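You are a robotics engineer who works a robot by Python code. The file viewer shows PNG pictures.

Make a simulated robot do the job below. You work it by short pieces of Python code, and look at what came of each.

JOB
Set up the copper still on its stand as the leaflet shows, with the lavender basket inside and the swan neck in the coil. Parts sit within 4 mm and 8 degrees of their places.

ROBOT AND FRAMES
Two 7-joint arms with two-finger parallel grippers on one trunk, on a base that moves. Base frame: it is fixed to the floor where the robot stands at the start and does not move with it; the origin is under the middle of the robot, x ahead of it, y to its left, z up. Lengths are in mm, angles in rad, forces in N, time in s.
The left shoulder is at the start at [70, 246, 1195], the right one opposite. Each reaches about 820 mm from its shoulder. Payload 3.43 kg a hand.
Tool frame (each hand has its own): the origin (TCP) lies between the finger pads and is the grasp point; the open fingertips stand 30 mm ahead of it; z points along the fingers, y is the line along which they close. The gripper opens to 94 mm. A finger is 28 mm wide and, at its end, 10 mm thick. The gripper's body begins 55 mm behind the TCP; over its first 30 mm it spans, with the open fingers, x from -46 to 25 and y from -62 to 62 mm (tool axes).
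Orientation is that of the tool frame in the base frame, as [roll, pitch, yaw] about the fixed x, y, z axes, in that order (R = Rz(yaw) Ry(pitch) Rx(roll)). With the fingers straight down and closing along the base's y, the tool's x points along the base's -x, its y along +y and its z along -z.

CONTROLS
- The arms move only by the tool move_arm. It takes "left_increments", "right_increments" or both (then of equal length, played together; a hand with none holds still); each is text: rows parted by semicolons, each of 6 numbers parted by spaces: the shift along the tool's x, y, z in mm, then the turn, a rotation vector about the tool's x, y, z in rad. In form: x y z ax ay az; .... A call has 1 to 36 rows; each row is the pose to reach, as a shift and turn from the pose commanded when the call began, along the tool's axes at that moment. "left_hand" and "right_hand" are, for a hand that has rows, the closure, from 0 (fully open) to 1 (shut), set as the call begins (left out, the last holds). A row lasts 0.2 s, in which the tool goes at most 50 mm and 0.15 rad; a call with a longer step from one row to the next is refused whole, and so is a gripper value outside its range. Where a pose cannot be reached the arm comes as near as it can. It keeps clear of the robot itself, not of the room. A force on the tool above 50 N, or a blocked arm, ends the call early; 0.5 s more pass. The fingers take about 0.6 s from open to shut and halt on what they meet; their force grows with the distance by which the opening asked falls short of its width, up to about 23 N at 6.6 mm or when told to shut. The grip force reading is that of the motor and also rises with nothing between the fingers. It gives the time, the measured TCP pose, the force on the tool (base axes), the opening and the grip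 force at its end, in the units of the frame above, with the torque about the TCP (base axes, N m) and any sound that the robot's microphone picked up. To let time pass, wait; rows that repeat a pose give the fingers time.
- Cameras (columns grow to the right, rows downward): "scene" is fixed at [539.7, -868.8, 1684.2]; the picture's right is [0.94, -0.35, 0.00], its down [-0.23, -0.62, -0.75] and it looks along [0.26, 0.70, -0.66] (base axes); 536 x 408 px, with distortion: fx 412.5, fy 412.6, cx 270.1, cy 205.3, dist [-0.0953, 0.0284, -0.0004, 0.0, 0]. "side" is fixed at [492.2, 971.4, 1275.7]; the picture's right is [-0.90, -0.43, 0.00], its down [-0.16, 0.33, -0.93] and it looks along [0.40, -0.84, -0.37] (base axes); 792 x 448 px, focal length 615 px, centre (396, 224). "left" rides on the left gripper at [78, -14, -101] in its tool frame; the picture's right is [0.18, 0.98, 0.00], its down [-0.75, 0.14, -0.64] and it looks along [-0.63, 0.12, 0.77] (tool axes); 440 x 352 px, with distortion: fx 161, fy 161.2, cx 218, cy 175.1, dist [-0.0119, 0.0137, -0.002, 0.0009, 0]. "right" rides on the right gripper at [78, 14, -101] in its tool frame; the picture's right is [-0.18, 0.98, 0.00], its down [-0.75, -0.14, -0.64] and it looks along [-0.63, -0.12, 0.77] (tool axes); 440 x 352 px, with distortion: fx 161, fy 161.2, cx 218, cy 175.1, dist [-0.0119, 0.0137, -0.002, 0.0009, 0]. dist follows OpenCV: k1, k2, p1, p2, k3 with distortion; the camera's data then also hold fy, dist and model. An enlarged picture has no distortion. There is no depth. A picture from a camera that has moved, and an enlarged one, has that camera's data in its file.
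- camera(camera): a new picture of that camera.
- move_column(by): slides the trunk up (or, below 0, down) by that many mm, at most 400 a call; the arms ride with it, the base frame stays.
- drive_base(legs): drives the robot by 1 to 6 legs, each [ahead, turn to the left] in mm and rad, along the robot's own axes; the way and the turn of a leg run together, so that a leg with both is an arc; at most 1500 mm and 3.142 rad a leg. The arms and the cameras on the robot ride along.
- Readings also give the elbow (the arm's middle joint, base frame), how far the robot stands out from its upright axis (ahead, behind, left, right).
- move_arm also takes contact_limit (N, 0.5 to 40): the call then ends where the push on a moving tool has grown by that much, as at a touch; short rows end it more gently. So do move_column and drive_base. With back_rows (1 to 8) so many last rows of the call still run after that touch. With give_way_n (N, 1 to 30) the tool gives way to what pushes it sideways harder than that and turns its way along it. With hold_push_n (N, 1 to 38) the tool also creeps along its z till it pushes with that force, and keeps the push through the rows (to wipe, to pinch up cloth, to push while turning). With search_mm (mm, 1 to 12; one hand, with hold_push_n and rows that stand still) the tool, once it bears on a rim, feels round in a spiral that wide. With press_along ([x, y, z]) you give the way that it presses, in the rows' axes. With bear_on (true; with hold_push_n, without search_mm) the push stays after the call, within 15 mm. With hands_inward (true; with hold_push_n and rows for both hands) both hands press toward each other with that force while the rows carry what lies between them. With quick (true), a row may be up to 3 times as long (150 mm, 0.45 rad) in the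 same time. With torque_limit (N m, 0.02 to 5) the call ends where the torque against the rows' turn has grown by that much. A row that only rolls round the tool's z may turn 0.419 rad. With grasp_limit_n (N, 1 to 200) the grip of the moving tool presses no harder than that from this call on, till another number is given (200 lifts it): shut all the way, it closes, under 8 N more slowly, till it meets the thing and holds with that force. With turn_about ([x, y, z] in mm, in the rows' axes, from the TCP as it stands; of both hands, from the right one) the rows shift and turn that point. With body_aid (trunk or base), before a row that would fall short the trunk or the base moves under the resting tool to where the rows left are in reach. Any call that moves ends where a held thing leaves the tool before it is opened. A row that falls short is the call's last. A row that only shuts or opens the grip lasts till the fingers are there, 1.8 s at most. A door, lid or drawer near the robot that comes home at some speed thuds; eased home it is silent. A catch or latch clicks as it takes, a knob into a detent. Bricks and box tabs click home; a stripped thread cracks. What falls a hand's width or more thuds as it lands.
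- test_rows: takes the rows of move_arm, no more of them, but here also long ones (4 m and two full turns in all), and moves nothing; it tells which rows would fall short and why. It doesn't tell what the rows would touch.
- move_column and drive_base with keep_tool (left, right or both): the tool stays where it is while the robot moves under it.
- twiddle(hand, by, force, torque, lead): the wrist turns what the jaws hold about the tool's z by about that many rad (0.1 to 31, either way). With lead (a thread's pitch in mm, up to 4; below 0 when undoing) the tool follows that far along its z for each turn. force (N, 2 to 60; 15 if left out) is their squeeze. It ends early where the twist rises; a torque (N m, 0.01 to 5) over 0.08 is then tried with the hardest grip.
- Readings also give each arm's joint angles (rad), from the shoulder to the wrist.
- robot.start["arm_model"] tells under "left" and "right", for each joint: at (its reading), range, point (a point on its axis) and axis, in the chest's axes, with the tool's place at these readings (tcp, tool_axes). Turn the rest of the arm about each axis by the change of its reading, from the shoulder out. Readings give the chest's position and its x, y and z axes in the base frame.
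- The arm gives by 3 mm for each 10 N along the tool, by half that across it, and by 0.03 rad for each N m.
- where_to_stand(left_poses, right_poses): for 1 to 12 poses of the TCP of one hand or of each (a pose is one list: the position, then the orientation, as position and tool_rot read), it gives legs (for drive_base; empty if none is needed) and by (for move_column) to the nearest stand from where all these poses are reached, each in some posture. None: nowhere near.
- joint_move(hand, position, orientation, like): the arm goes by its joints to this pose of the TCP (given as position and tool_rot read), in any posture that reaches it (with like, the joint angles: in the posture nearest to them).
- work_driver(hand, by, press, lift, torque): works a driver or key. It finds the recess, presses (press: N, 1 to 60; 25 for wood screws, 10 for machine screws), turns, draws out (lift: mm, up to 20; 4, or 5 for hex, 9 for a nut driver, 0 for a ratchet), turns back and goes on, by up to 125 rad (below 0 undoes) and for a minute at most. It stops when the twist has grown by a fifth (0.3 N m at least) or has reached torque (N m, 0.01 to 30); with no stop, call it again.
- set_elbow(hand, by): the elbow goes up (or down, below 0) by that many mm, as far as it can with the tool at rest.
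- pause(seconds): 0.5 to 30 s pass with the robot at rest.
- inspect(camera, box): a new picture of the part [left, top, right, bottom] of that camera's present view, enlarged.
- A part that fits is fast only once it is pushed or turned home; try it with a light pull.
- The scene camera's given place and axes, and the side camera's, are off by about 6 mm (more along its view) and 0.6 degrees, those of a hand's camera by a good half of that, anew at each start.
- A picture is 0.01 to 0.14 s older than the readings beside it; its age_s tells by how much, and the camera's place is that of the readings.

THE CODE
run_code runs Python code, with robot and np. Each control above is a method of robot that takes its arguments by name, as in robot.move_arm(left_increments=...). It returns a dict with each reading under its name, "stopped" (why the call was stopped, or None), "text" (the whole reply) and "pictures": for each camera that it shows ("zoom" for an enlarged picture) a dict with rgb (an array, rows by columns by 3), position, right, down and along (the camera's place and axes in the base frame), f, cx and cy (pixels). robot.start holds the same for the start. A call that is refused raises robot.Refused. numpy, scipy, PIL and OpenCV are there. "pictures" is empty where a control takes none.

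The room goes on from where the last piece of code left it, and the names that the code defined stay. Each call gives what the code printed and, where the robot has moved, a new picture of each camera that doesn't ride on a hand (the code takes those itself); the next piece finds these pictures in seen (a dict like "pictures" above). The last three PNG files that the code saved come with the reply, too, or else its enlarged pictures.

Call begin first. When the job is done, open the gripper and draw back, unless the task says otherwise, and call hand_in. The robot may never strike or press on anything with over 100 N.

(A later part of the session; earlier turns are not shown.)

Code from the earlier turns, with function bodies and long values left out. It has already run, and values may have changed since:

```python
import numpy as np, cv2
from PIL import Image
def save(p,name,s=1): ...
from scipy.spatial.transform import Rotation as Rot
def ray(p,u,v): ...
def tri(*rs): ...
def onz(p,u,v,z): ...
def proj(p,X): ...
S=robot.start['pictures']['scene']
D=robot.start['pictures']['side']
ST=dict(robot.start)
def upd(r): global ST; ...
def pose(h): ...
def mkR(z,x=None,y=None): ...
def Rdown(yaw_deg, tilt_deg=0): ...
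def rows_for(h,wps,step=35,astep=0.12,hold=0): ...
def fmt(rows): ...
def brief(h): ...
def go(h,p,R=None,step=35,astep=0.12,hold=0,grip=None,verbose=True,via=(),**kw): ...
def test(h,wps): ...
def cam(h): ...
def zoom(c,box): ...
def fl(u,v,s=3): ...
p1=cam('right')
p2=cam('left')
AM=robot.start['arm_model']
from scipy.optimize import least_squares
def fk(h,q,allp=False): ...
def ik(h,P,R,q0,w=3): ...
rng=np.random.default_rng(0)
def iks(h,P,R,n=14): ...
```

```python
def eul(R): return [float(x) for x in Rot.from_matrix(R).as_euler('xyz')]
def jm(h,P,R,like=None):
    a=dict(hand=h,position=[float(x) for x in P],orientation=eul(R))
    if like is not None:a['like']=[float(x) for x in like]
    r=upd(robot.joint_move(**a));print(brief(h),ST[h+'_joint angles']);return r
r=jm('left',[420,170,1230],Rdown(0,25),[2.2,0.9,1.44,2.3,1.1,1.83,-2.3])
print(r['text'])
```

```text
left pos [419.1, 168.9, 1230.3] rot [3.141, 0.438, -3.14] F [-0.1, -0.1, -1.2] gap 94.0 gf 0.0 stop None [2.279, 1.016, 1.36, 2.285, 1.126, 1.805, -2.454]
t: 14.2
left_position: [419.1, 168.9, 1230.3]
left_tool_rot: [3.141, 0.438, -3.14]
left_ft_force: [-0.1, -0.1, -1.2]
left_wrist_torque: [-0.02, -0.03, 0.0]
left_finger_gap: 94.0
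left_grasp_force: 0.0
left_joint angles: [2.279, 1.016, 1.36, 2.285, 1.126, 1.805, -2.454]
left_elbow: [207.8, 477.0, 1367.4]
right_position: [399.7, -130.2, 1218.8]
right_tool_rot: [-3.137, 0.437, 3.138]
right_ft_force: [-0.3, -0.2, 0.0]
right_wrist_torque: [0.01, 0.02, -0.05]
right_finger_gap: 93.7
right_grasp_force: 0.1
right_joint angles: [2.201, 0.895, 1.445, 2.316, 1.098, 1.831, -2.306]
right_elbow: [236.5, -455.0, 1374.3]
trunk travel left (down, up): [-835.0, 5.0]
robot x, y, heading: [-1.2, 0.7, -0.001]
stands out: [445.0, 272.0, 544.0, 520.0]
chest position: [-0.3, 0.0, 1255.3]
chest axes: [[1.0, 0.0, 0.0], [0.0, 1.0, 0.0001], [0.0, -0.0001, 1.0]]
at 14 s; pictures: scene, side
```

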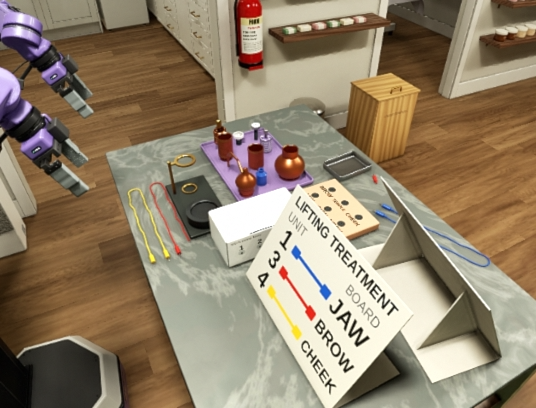

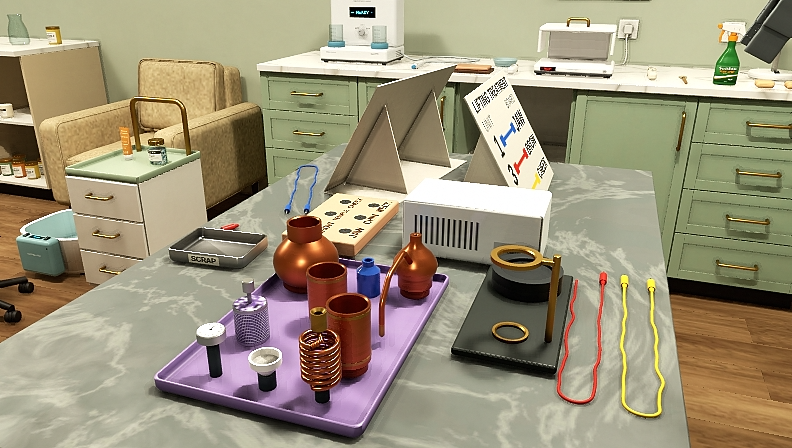

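```python
def drive(legs,**kw):
    r=upd(robot.drive_base(legs=[[float(a),float(b)] for a,b in legs],**kw));print('base',ST['robot x, y, heading'],ST['stopped']);return r
def flip(p,name,s=2): Image.fromarray(p['rgb'][::-1,::-1]).resize((int(p['rgb'].shape[1]*s),int(p['rgb'].shape[0]*s)),Image.LANCZOS).save(name)
drive([[60,0],[0,-0.6]])
t=test('right',[([330,-480,1230],Rdown(-100,45))]);print(t)
if 'short' not in t:
    go('right',[330,-480,1230],Rdown(-100,45))
p1=cam('right');flip(p1,'a.png',3)
```

```text
base [58.6, 1.2, -0.613] None
every row is in reach
right pos [329.4, -479.5, 1229.5] rot [3.135, 0.786, 1.391] F [0.0, 0.0, 0.0] gap 93.7 gf 0.2 stop None
at 20 s; pictures: scene, side, a.png
```

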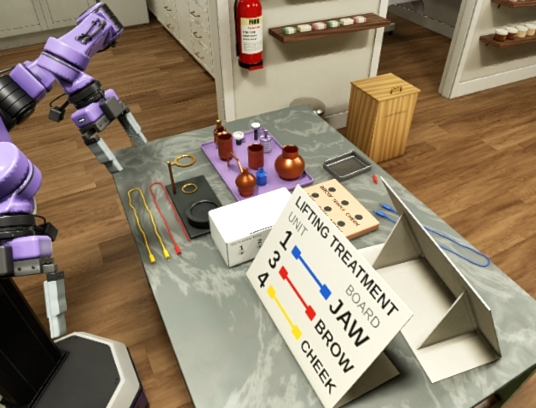

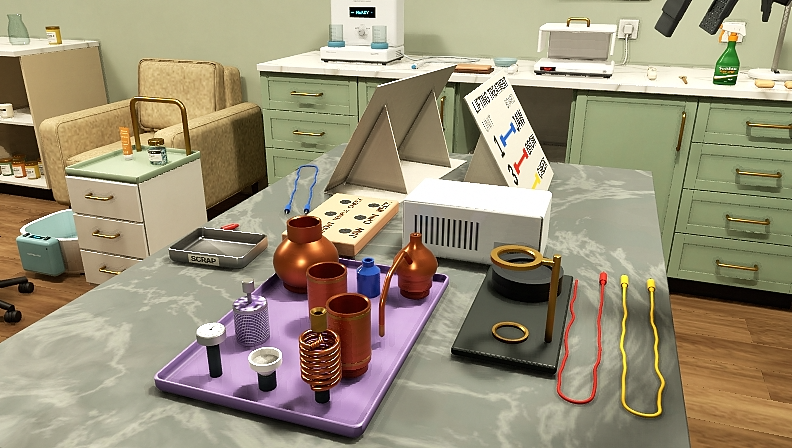

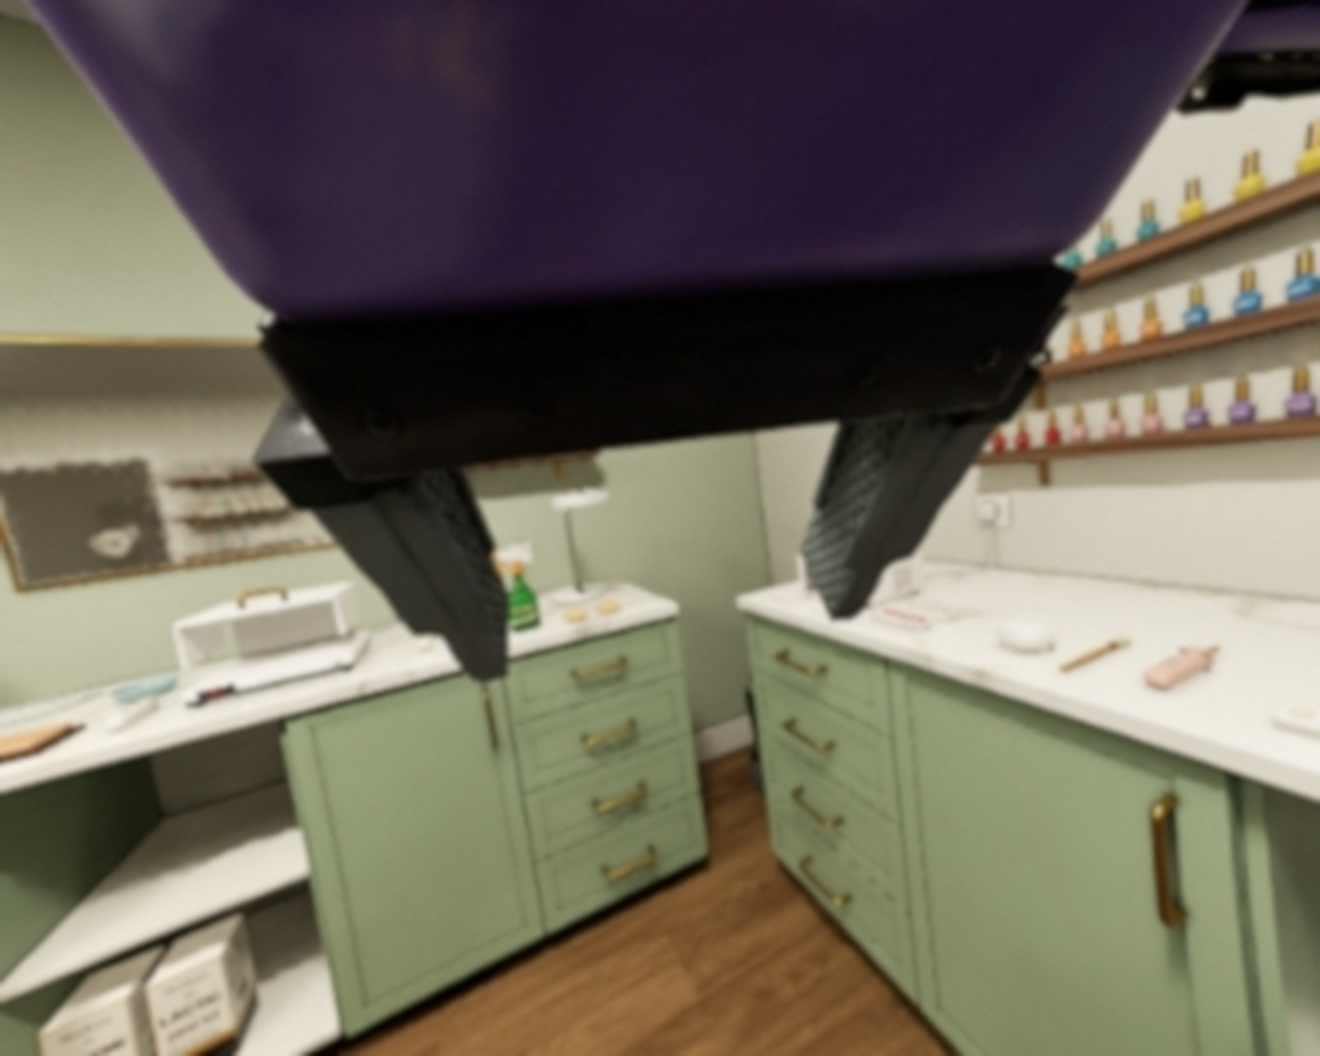

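```python
TH=np.radians(7.2)
def room(p): c,s=np.cos(TH),np.sin(TH);return np.array([c*p[0]+s*p[1],-s*p[0]+c*p[1]]+list(p[2:])).round(1)
def unroom(p): c,s=np.cos(TH),np.sin(TH);return np.array([c*p[0]-s*p[1],s*p[0]+c*p[1]]+list(p[2:]))
def body(p):
    x,y,a=ST['robot x, y, heading'];c,s=np.cos(a),np.sin(a);return np.array([x+c*p[0]-s*p[1],y+s*p[0]+c*p[1],p[2]])
def head(): return np.degrees(ST['robot x, y, heading'][2])
print(room(onz(p1,*fl(738,600),900)),room(onz(p1,*fl(1319,775),900)),room(onz(p1,*fl(678,605),900)),room(onz(p1,*fl(0,765),900)))
go('right',body([400,-130,1220]),Rdown(head(),25))
print(ST['stands out'])
drive([[0,TH-np.pi/2-ST['robot x, y, heading'][2]]])
drive([[600,0]])
print(room(ST['robot x, y, heading'][:2]))
flip(cam('left'),'a.png');flip(cam('right'),'b.png')
```

```text
[ -372.9 -1521.9   900. ] [-374.5 -559.6  900. ] [ -235.9 -1621.5   900. ] [ 1114.8 -1731.9   900. ]
right pos [309.6, -335.5, 1222.3] rot [-3.141, 0.434, 2.532] F [0.1, 0.1, 0.5] gap 93.7 gf 0.0 stop None
[446.0, 272.0, 544.0, 521.0]
base [60.5, -0.5, -1.436] None
base [140.6, -601.5, -1.429] None
[  64.1 -614.4]
at 29 s; pictures: scene, side, a.png, b.png
```

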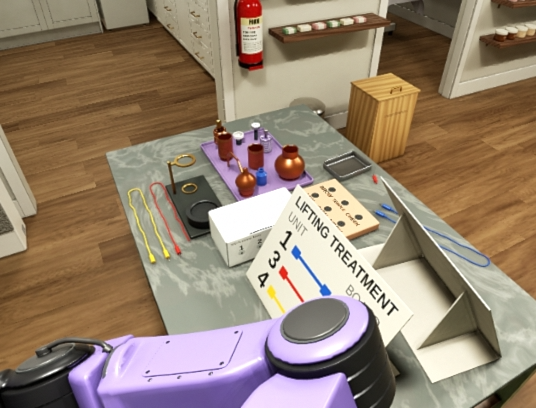

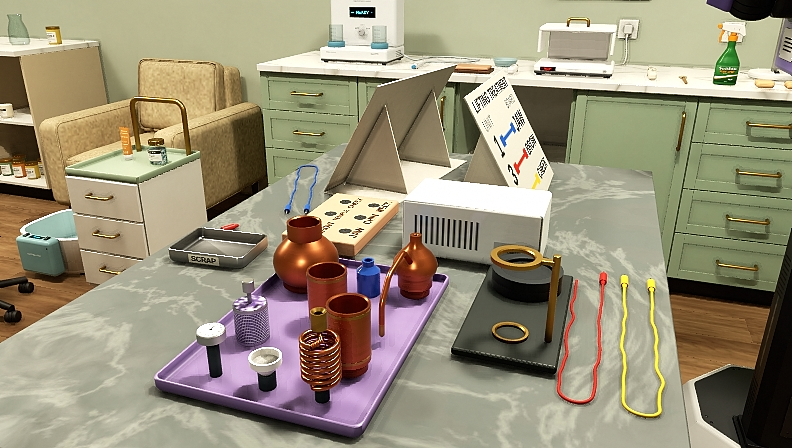

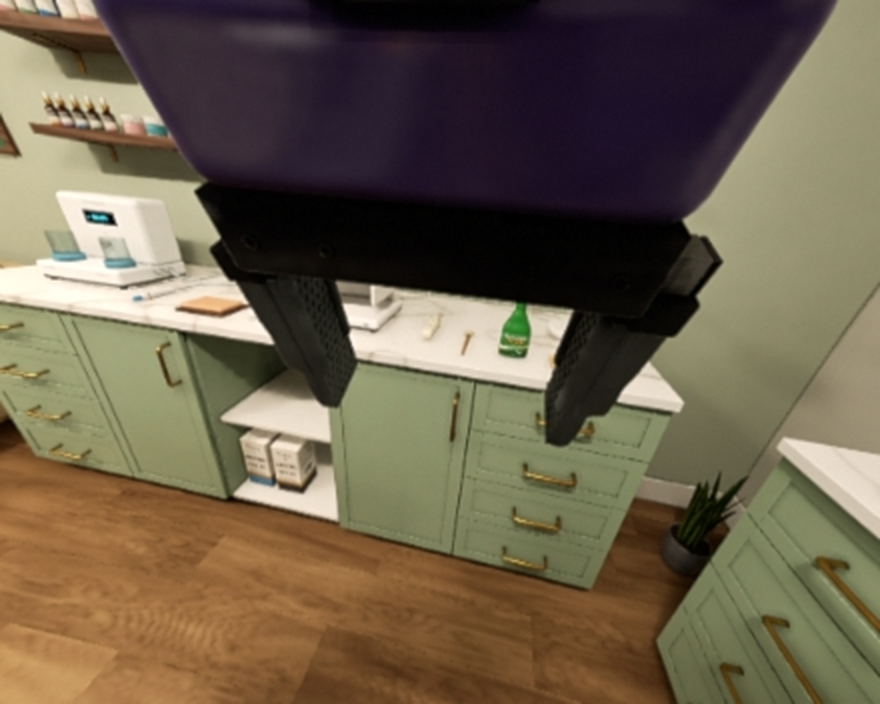

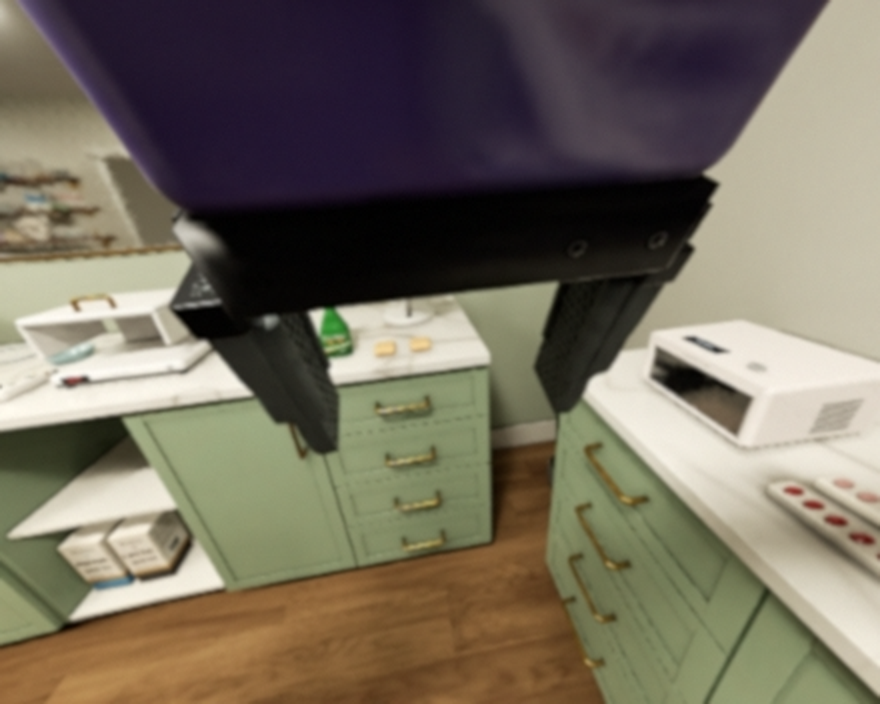

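```python
pl=cam('left');pr=cam('right')
f2=lambda u,v:fl(u,v,2)
X,e=tri(ray(pl,*f2(682,402)),ray(pr,*f2(489,359)),ray(p1,*fl(678,605)));print(room(X),e)
X2,e=tri(ray(pl,*f2(592,587)),ray(pr,*f2(491,542)),ray(p1,*fl(707,857)));print(room(X2),e)
X3,e=tri(ray(pl,*f2(341,525)),ray(pr,*f2(227,590)),ray(p1,*fl(345,1037)));print(room(X3),e)
for u,v in[(0,296),(200,328),(400,362),(600,394)]: print(room(onz(pl,*f2(u,v),X[2])))
for u,v in[(40,457),(230,498)]: print(room(onz(pl,*f2(u,v),X2[2])))
```

```text
[ -249.5 -1662.2   888.4] [8.9, 8.3, 4.5]
[ -256.5 -1702.9    66.1] [12.4, 9.1, 3.5]
[  707.8 -1699.9    92.4] [9.1, 6.6, 2.9]
[ 1830.1 -1692.3   888.4]
[ 1091.4 -1677.    888.4]
[  458.2 -1657.8   888.4]
[  -56.2 -1654.8   888.4]
[ 2201.2 -1735.9    66.1]
[ 1227.1 -1731.9    66.1]
at 29 s; pictures: none, as the robot has not moved
```

```python
drive([[620,0]])
drive([[0,TH-ST['robot x, y, heading'][2]]])
print(room(ST['robot x, y, heading'][:2]))
pl=cam('left');pr=cam('right');flip(pl,'a.png');flip(pr,'b.png')
```

```text
base [233.8, -1211.5, -1.432] None
base [228.8, -1211.8, 0.124] None
[   75.1 -1230.9]
at 37 s; pictures: scene, side, a.png, b.png
```

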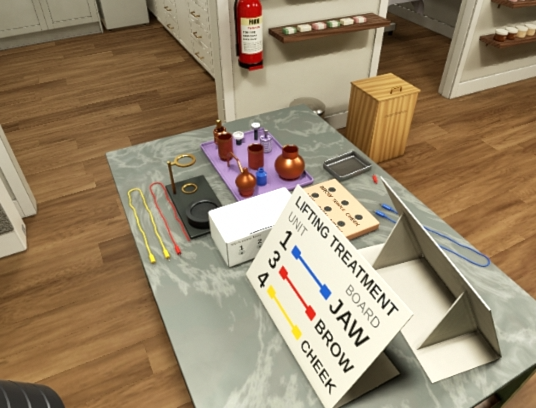

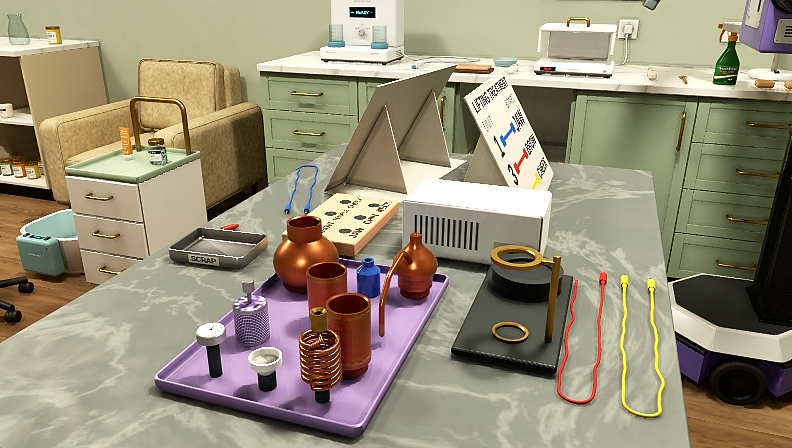

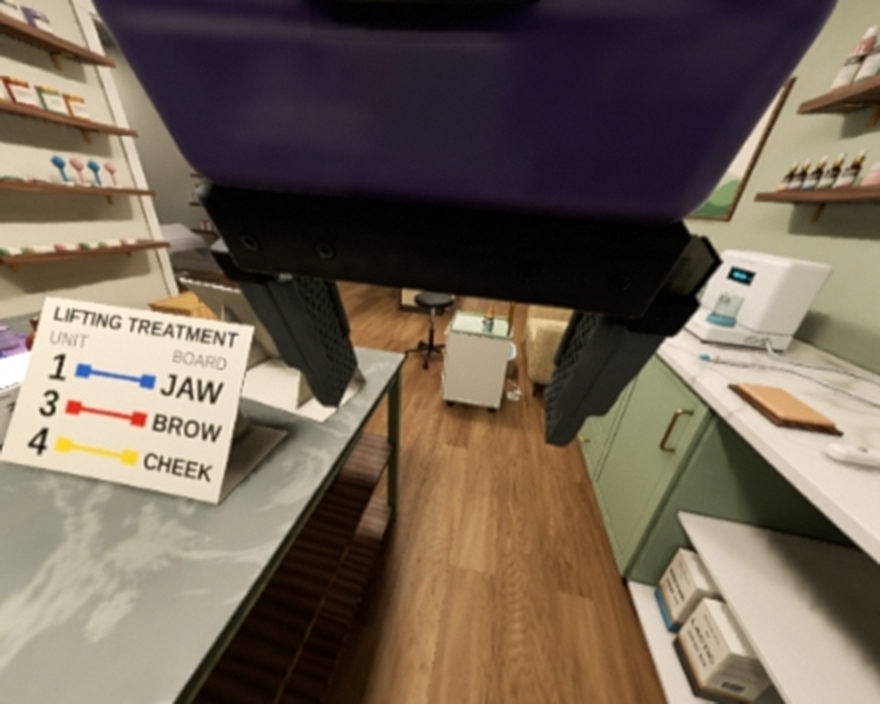

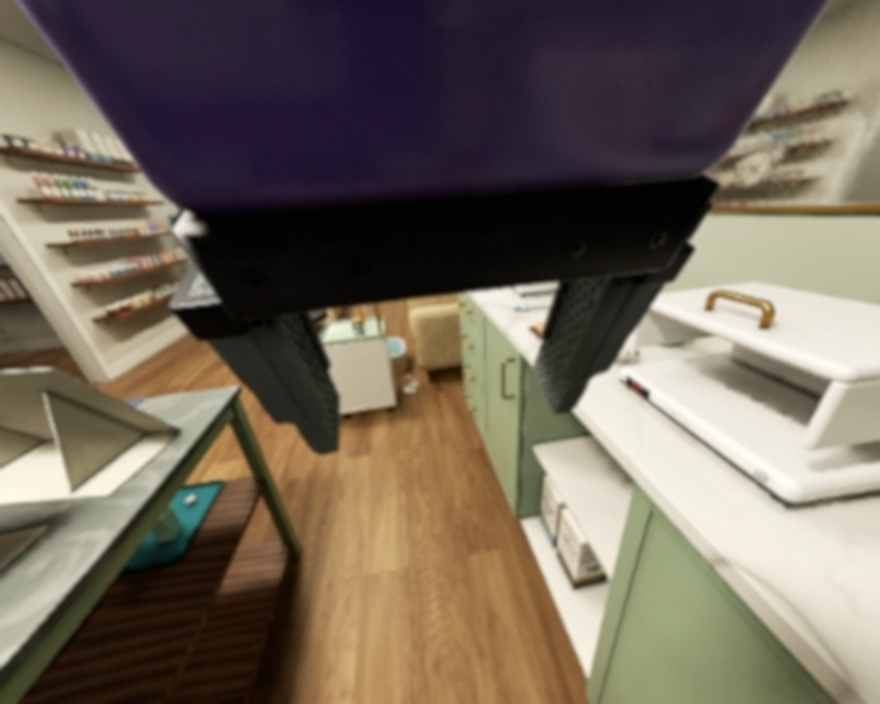

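```python
print([room(onz(pl,*f2(u,v),800)) for u,v in[(405,354),(290,530),(180,700)]])
drive([[1150,0]])
print(room(ST['robot x, y, heading'][:2]))
def lookR(h,campos,target,up,v_off=20):
    # tool orientation so that the target lies v_off degrees from tool z toward -x (free part of the picture); up ~ tool x
    d=np.array(target,float)-campos;d/=np.linalg.norm(d)
    R=mkR(d,x=up)@Rot.from_rotvec([0,np.radians(v_off),0]).as_matrix()
    c=np.array([78,-14 if h=='left' else 14,-101.])
    return campos-R@c,R
tgt=unroom([1081,-540,930])
for cp in ([1500,-650,1250],[1550,-700,1250],[1450,-650,1300]):
  for up in ([0,0,1],[0,0,-1],unroom([0,-1,0]),unroom([0,1,0])):
    P,R=lookR('left',unroom(cp),tgt,up,10)
    print(cp,np.round(up,1),room(P),test('left',[(P,R)])[:160])
```

```text
[array([1352.2, -818.6,  800. ]), array([ 685.3, -818.5,  800. ]), array([ 497.8, -820.5,  800. ])]
base [1390.0, -1070.5, 0.118] None
[ 1244.9 -1236.3]
[1500, -650, 1250] [0 0 1] [1449.7 -622.3 1135.2] left hand would fall short: row 2, 3, 4, 5, 6 (row 2: joint 1, 7 at its end (1 is at the shoulder); short by 37.0 mm and 0.105 rad; another posture of the arm r
[1500, -650, 1250] [ 0  0 -1] [1374.5 -631.5 1230.5] left hand would fall short: row 4, 5, 6, 7, 8, 9, 10 (row 4: joint 1, 4, 6 at its end (1 is at the shoulder); short by 10.0 mm and 0.052 rad; another posture of
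[1500, -650, 1250] [ 0.1 -1.   0. ] [1413.2 -568.9 1201.3] left hand would fall short: row 3, 4, 5, 6, 7 (row 3: joint 1, 7 at its end (1 is at the shoulder); short by 34.0 mm and 0.122 rad; another posture of the arm r
[1500, -650, 1250] [-0.1  1.   0. ] [1411.  -684.9 1164.4] left hand would fall short: row 2, 3, 4, 5, 6, 7, 8 (row 2: joint 7 at its end (1 is at the shoulder); short by 38.0 mm and 0.175 rad; another posture of the ar
[1550, -700, 1250] [0 0 1] [1495.1 -666.5 1138.9] left hand would fall short: row 2, 3, 4, 5, 6 (row 2: joint 7 at its end (1 is at the shoulder); short by 31.0 mm and 0.122 rad; another posture of the arm reac
[1550, -700, 1250] [ 0  0 -1] [1425.2 -672.2 1238.5] left hand would fall short: row 5, 6, 7, 8, 9, 10 (row 5: joint 1, 6 at its end (1 is at the shoulder); short by 30.0 mm and 0.175 rad; another posture of the a
[1550, -700, 1250] [ 0.1 -1.   0. ] [1465.5 -612.3 1209.3] left hand would fall short: row 4, 5, 6, 7 (row 4: joint 1, 7 at its end (1 is at the shoulder); short by 72.0 mm and 0.279 rad; another posture of the arm reac
[1550, -700, 1250] [-0.1  1.   0. ] [1454.8 -726.4 1168.1] left hand would fall short: row 2, 3, 4, 5, 6, 7, 8 (row 2: joint 7 at its end (1 is at the shoulder); short by 33.0 mm and 0.175 rad; another posture of the ar
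[1450, -650, 1300] [0 0 1] [1415.3 -625.  1179. ] left hand would fall short: row 2, 3, 4, 5, 6 (row 2: joint 1, 7 at its end (1 is at the shoulder); short by 41.0 mm and 0.122 rad; another posture of the arm r
[1450, -650, 1300] [ 0  0 -1] [1328.6 -628.4 1264.4] left hand would fall short: row 4, 5, 6, 7, 8, 9, 10 (row 4: joint 4 at its end (1 is at the shoulder); short by 57.0 mm and 0.279 rad; another posture of the a
[1450, -650, 1300] [ 0.1 -1.   0. ] [1370.6 -568.7 1240.2] left hand would fall short: row 3, 4, 5, 6, 7 (row 3: joint 1, 7 at its end (1 is at the shoulder); short by 50.0 mm and 0.157 rad; another posture of the arm r
[1450, -650, 1300] [-0.1  1.   0. ] [1373.2 -684.7 1203.2] left hand would fall short: row 2, 3, 4, 5, 6, 7, 8 (row 2: joint 7 at its end (1 is at the shoulder); short by 39.0 mm and 0.175 rad; another posture of the ar
at 44 s; pictures: scene, side
```

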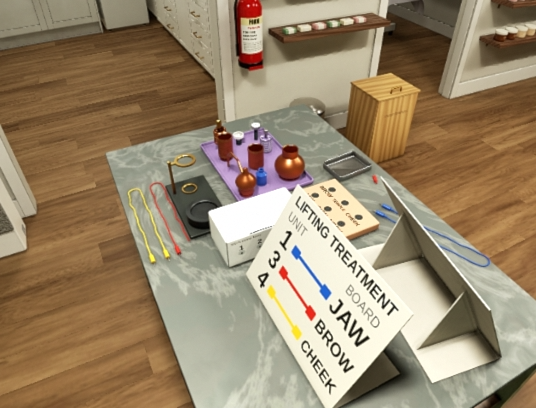

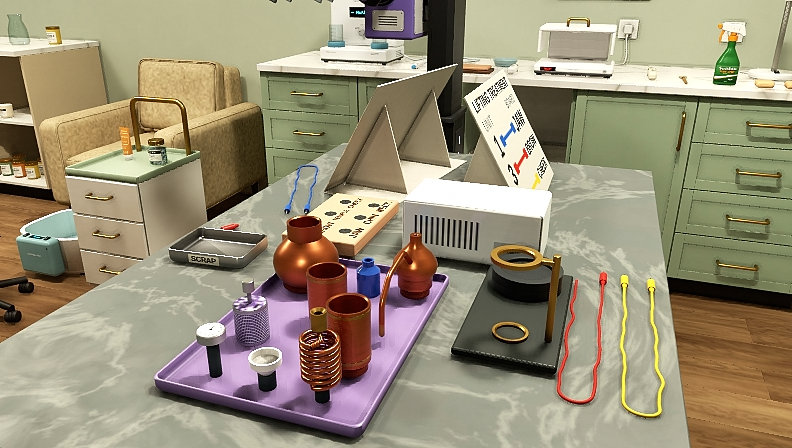

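```python
print(ST['left_joint angles'])
for cp in ([1520,-640,1230],):
  for up in ([0,0,-1],unroom([0,-1,0]),unroom([0,1,0])):
    P,R=lookR('left',unroom(cp),tgt,up,10)
    print(cp,np.round(up,1),room(P))
    for o in iks('left',P,R,12)[:5]: print('  ',o[0],room(o[1]),o[2])
```

```text
[2.283, 1.016, 1.354, 2.285, 1.129, 1.803, -2.459]
[1520, -640, 1230] [ 0  0 -1] [1393.1 -625.5 1216.7]
   [ 2.25 -0.05 -1.4   1.91  0.45 -1.31  1.94] [1542.3 -980.  1434. ] 0.35
   [ 0.54  2.41  2.27  1.92  0.77  2.55 -1.58] [1227.9 -780.  1436. ] 0.16
   [ 2.81  0.15 -1.07  1.91  2.12  1.48 -1.45] [1418.4 -924.1 1518. ] 0.16
   [ 0.53  2.41  2.27  1.92  0.79  2.52 -1.56] [1229.6 -782.3 1439. ] 0.15
   [ 0.66  2.33  2.25  1.92 -0.18 -2.81 -2.43] [1216.5 -766.5 1412. ] 0.05
[1520, -640, 1230] [ 0.1 -1.   0. ] [1429.4 -560.9 1185.1]
   [ 2.43  0.43 -1.04  1.43  0.11 -1.78  1.14] [1490.2 -850.5 1438. ] 0.54
   [ 2.45  0.44 -1.03  1.43  0.09 -1.78  1.15] [1486.4 -848.  1439. ] 0.52
   [ 2.6   0.53 -0.93  1.43 -0.05 -1.89  1.32] [1451.9 -826.5 1451. ] 0.37
   [-0.4   2.52  2.29  1.43 -0.16 -2.02  1.49] [1418.3 -805.1 1453. ] 0.05
[1520, -640, 1230] [-0.1  1.   0. ] [1427.2 -677.4 1149.6]
   [ 2.57  0.03 -0.84  2.12  2.16  1.28  0.63] [1485.9 -963.8 1488. ] 0.4
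   [ 2.58  0.04 -0.83  2.12  2.13  1.29  0.64] [1482.3 -960.4 1490. ] 0.38
   [ 2.15 -0.26 -1.11  2.12  2.81  1.1   0.19] [ 1559.5 -1043.7  1402. ] 0.05
   [0.   2.52 2.47 2.12 1.21 2.04 0.72] [1337.3 -808.  1480. ] 0.05
   [ 1.19 -0.35 -1.85  2.12 -2.65  1.56 -0.77] [ 1576.6 -1068.   1160. ] 0.05
at 44 s; pictures: none, as the robot has not moved
```

```python
P,R=lookR('left',unroom([1520,-640,1250]),tgt,unroom([0,-1,0]),12)
try:
    jm('left',P,R,[2.43,0.43,-1.04,1.43,0.11,-1.78,1.14])
except robot.Refused as e: print(e)
pl=cam('left');save(pl,'a.png',2)
print(proj(pl,[[1089.7,-194.9,1063],[1057,-588,1056],[1205,-626,800],[1160,-230,800]]))
```

```text
left pos [1488.3, -380.8, 1201.6] rot [2.205, -0.016, -1.422] F [-0.4, 0.0, -0.2] gap 94.0 gf 0.1 stop None [2.477, 0.419, -1.07, 1.424, 0.157, -1.833, 1.127]
[[235.20528325 162.61840084]
 [287.98242373  23.55713375]
 [173.45789929 -45.23547869]
 [171.35579163 127.72645762]]
at 49 s; pictures: scene, side, a.png
```

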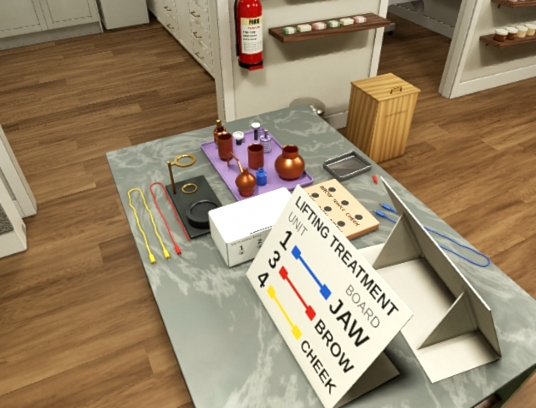

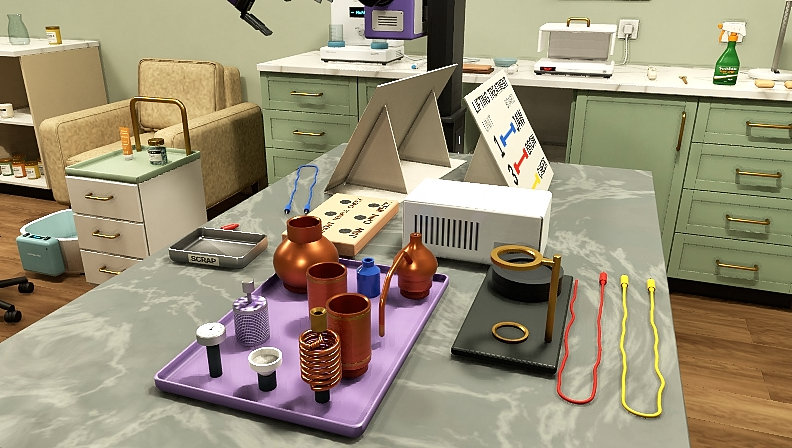

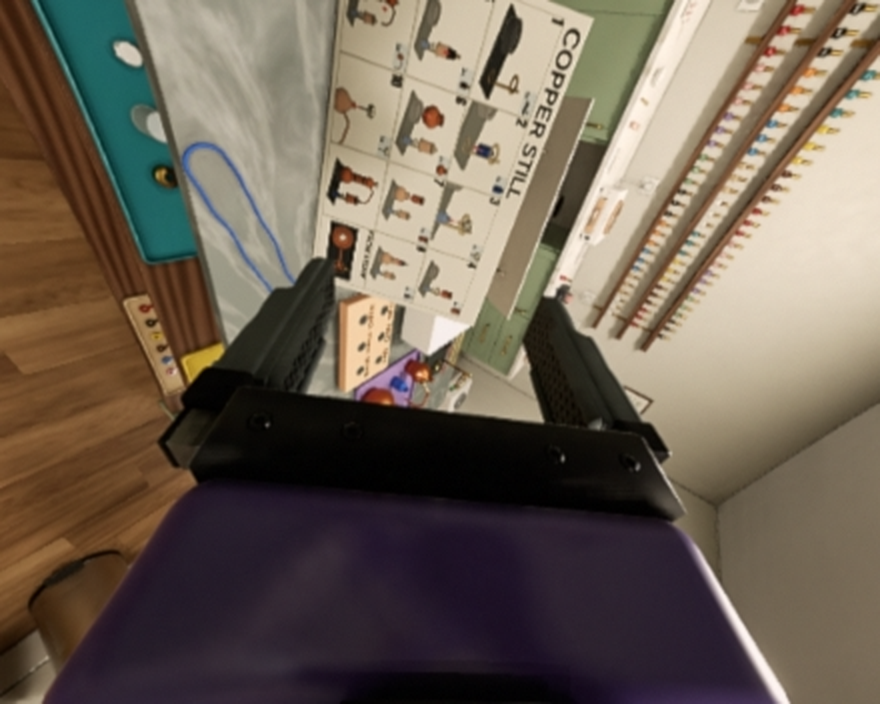

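```python
P,R=lookR('left',unroom([1490,-600,1200]),tgt,unroom([0,-1,0]),21)
print(test('left',[(P,R)]))
go('left',P,R)
pl=cam('left');save(pl,'a.png',2)
```

```text
every row is in reach
left pos [1440.4, -373.3, 1145.9] rot [2.138, -0.134, -1.243] F [0.8, -0.2, 0.1] gap 94.0 gf 0.1 stop None
at 50 s; pictures: scene, side, a.png
```

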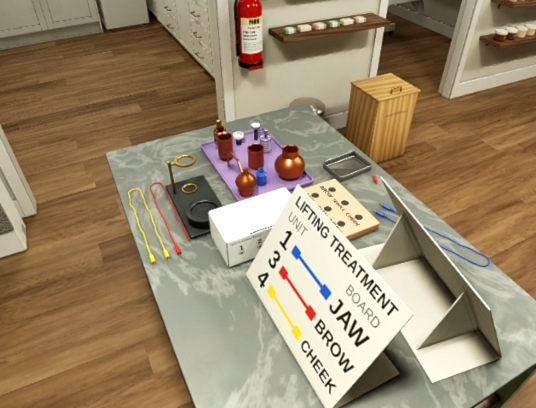

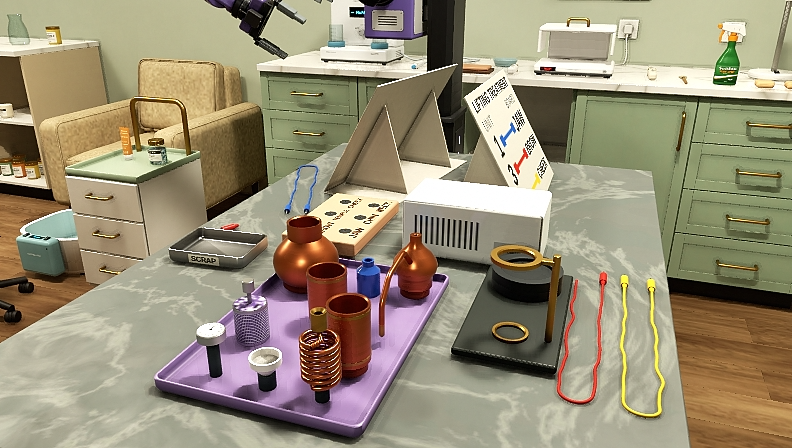

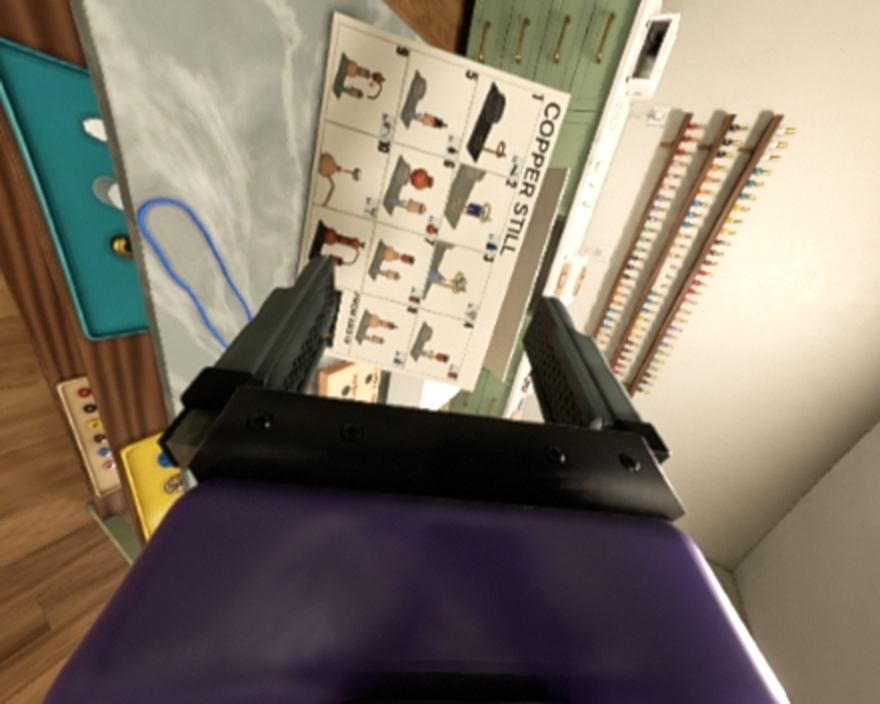

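```python
TL,e=tri(ray(pl,286,46.5),ray(D,455,66),ray(S,471,307));print(TL,e)
TR,e=tri(ray(pl,236.5,196),ray(D,378,86),ray(S,380,176));print(TR,e)
BL=onz(pl,167,6,803);print(BL)
TL=onz(pl,286,46.5,1058);TR=onz(pl,236.5,196,1058);print(TL,TR)
ex=(TR-TL);Wd=np.linalg.norm(ex);ex/=Wd;ey=BL-TL;ey-=ex*(ey@ex);Hd=np.linalg.norm(ey);ey/=Hd;print(Wd,Hd)
def rect(h,x0,y0,x1,y1,s=5):
    p=cam(h)
    C=np.array([TL+ex*a+ey*b for a in(x0,x1) for b in(y0,y1)]);uv=proj(p,C)
    box=[max(0,uv[:,0].min()-1),max(0,uv[:,1].min()-1),min(440,uv[:,0].max()+2),min(352,uv[:,1].max()+2)]
    z=zoom(h,box);uv=proj(z,C)
    dst=np.array([[(a-x0)*s,(b-y0)*s] for a in(x0,x1) for b in(y0,y1)],np.float32)
    H=cv2.getPerspectiveTransform(uv.astype(np.float32),dst)
    return cv2.warpPerspective(z['rgb'],H,(int((x1-x0)*s),int((y1-y0)*s)),flags=cv2.INTER_CUBIC)
def mosaic(h,s=4):
    return np.vstack([np.hstack([rect(h,x,y,x+100,y+100,s) for x in(0,100,200,300)]) for y in(0,100,200)])
M=mosaic('left');Image.fromarray(M).save('a.png')
```

```text
[1058.9 -601.1 1061.3] [14.5, 18.2, 24.5]
[1088.8 -194.1 1065.4] [3.9, 8.8, 11.5]
[1207.8 -620.5  803. ]
[1025.8 -628.8 1058. ] [1048.3 -174.2 1058. ]
455.15646760207636 312.9202102383876
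at 50 s; pictures: a.png
```

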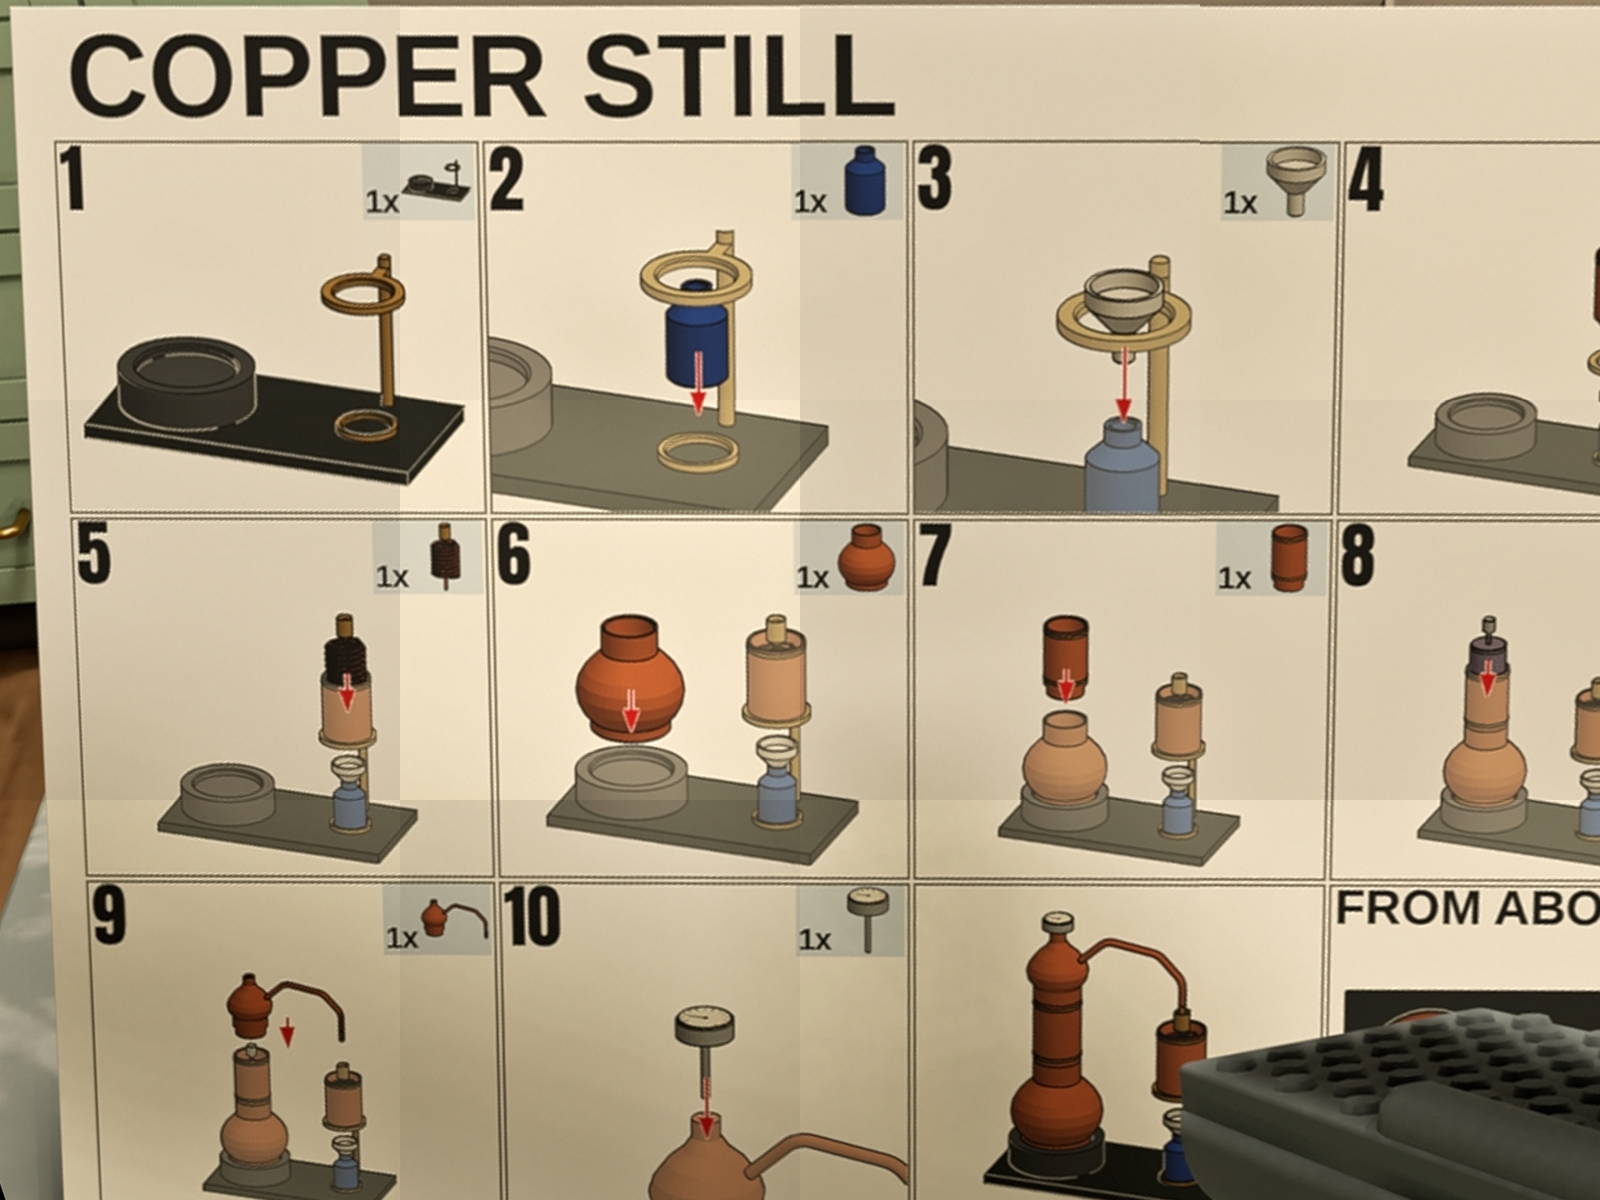

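```python
Image.fromarray(M).save('leaf1.png')
plA=pl
P,R=lookR('left',unroom([1420,-520,1130]),unroom([1100,-440,900]),unroom([0,-1,0]),15)
print(test('left',[(P,R)]),room(P))
go('left',P,R)
pl=cam('left');save(pl,'a.png',2)
M2=np.vstack([np.hstack([rect('left',x,y,x+90,y+90,5) for x in(200,290,380)]) for y in(30,120,210,260)]);Image.fromarray(M2).save('b.png')
```

```text
every row is in reach [1326.1 -448.4 1079.7]
left pos [1371.8, -274.3, 1079.3] rot [2.193, -0.033, -1.389] F [0.0, 0.0, 0.8] gap 94.0 gf 0.1 stop None
at 53 s; pictures: scene, side, leaf1.png, a.png, b.png
```

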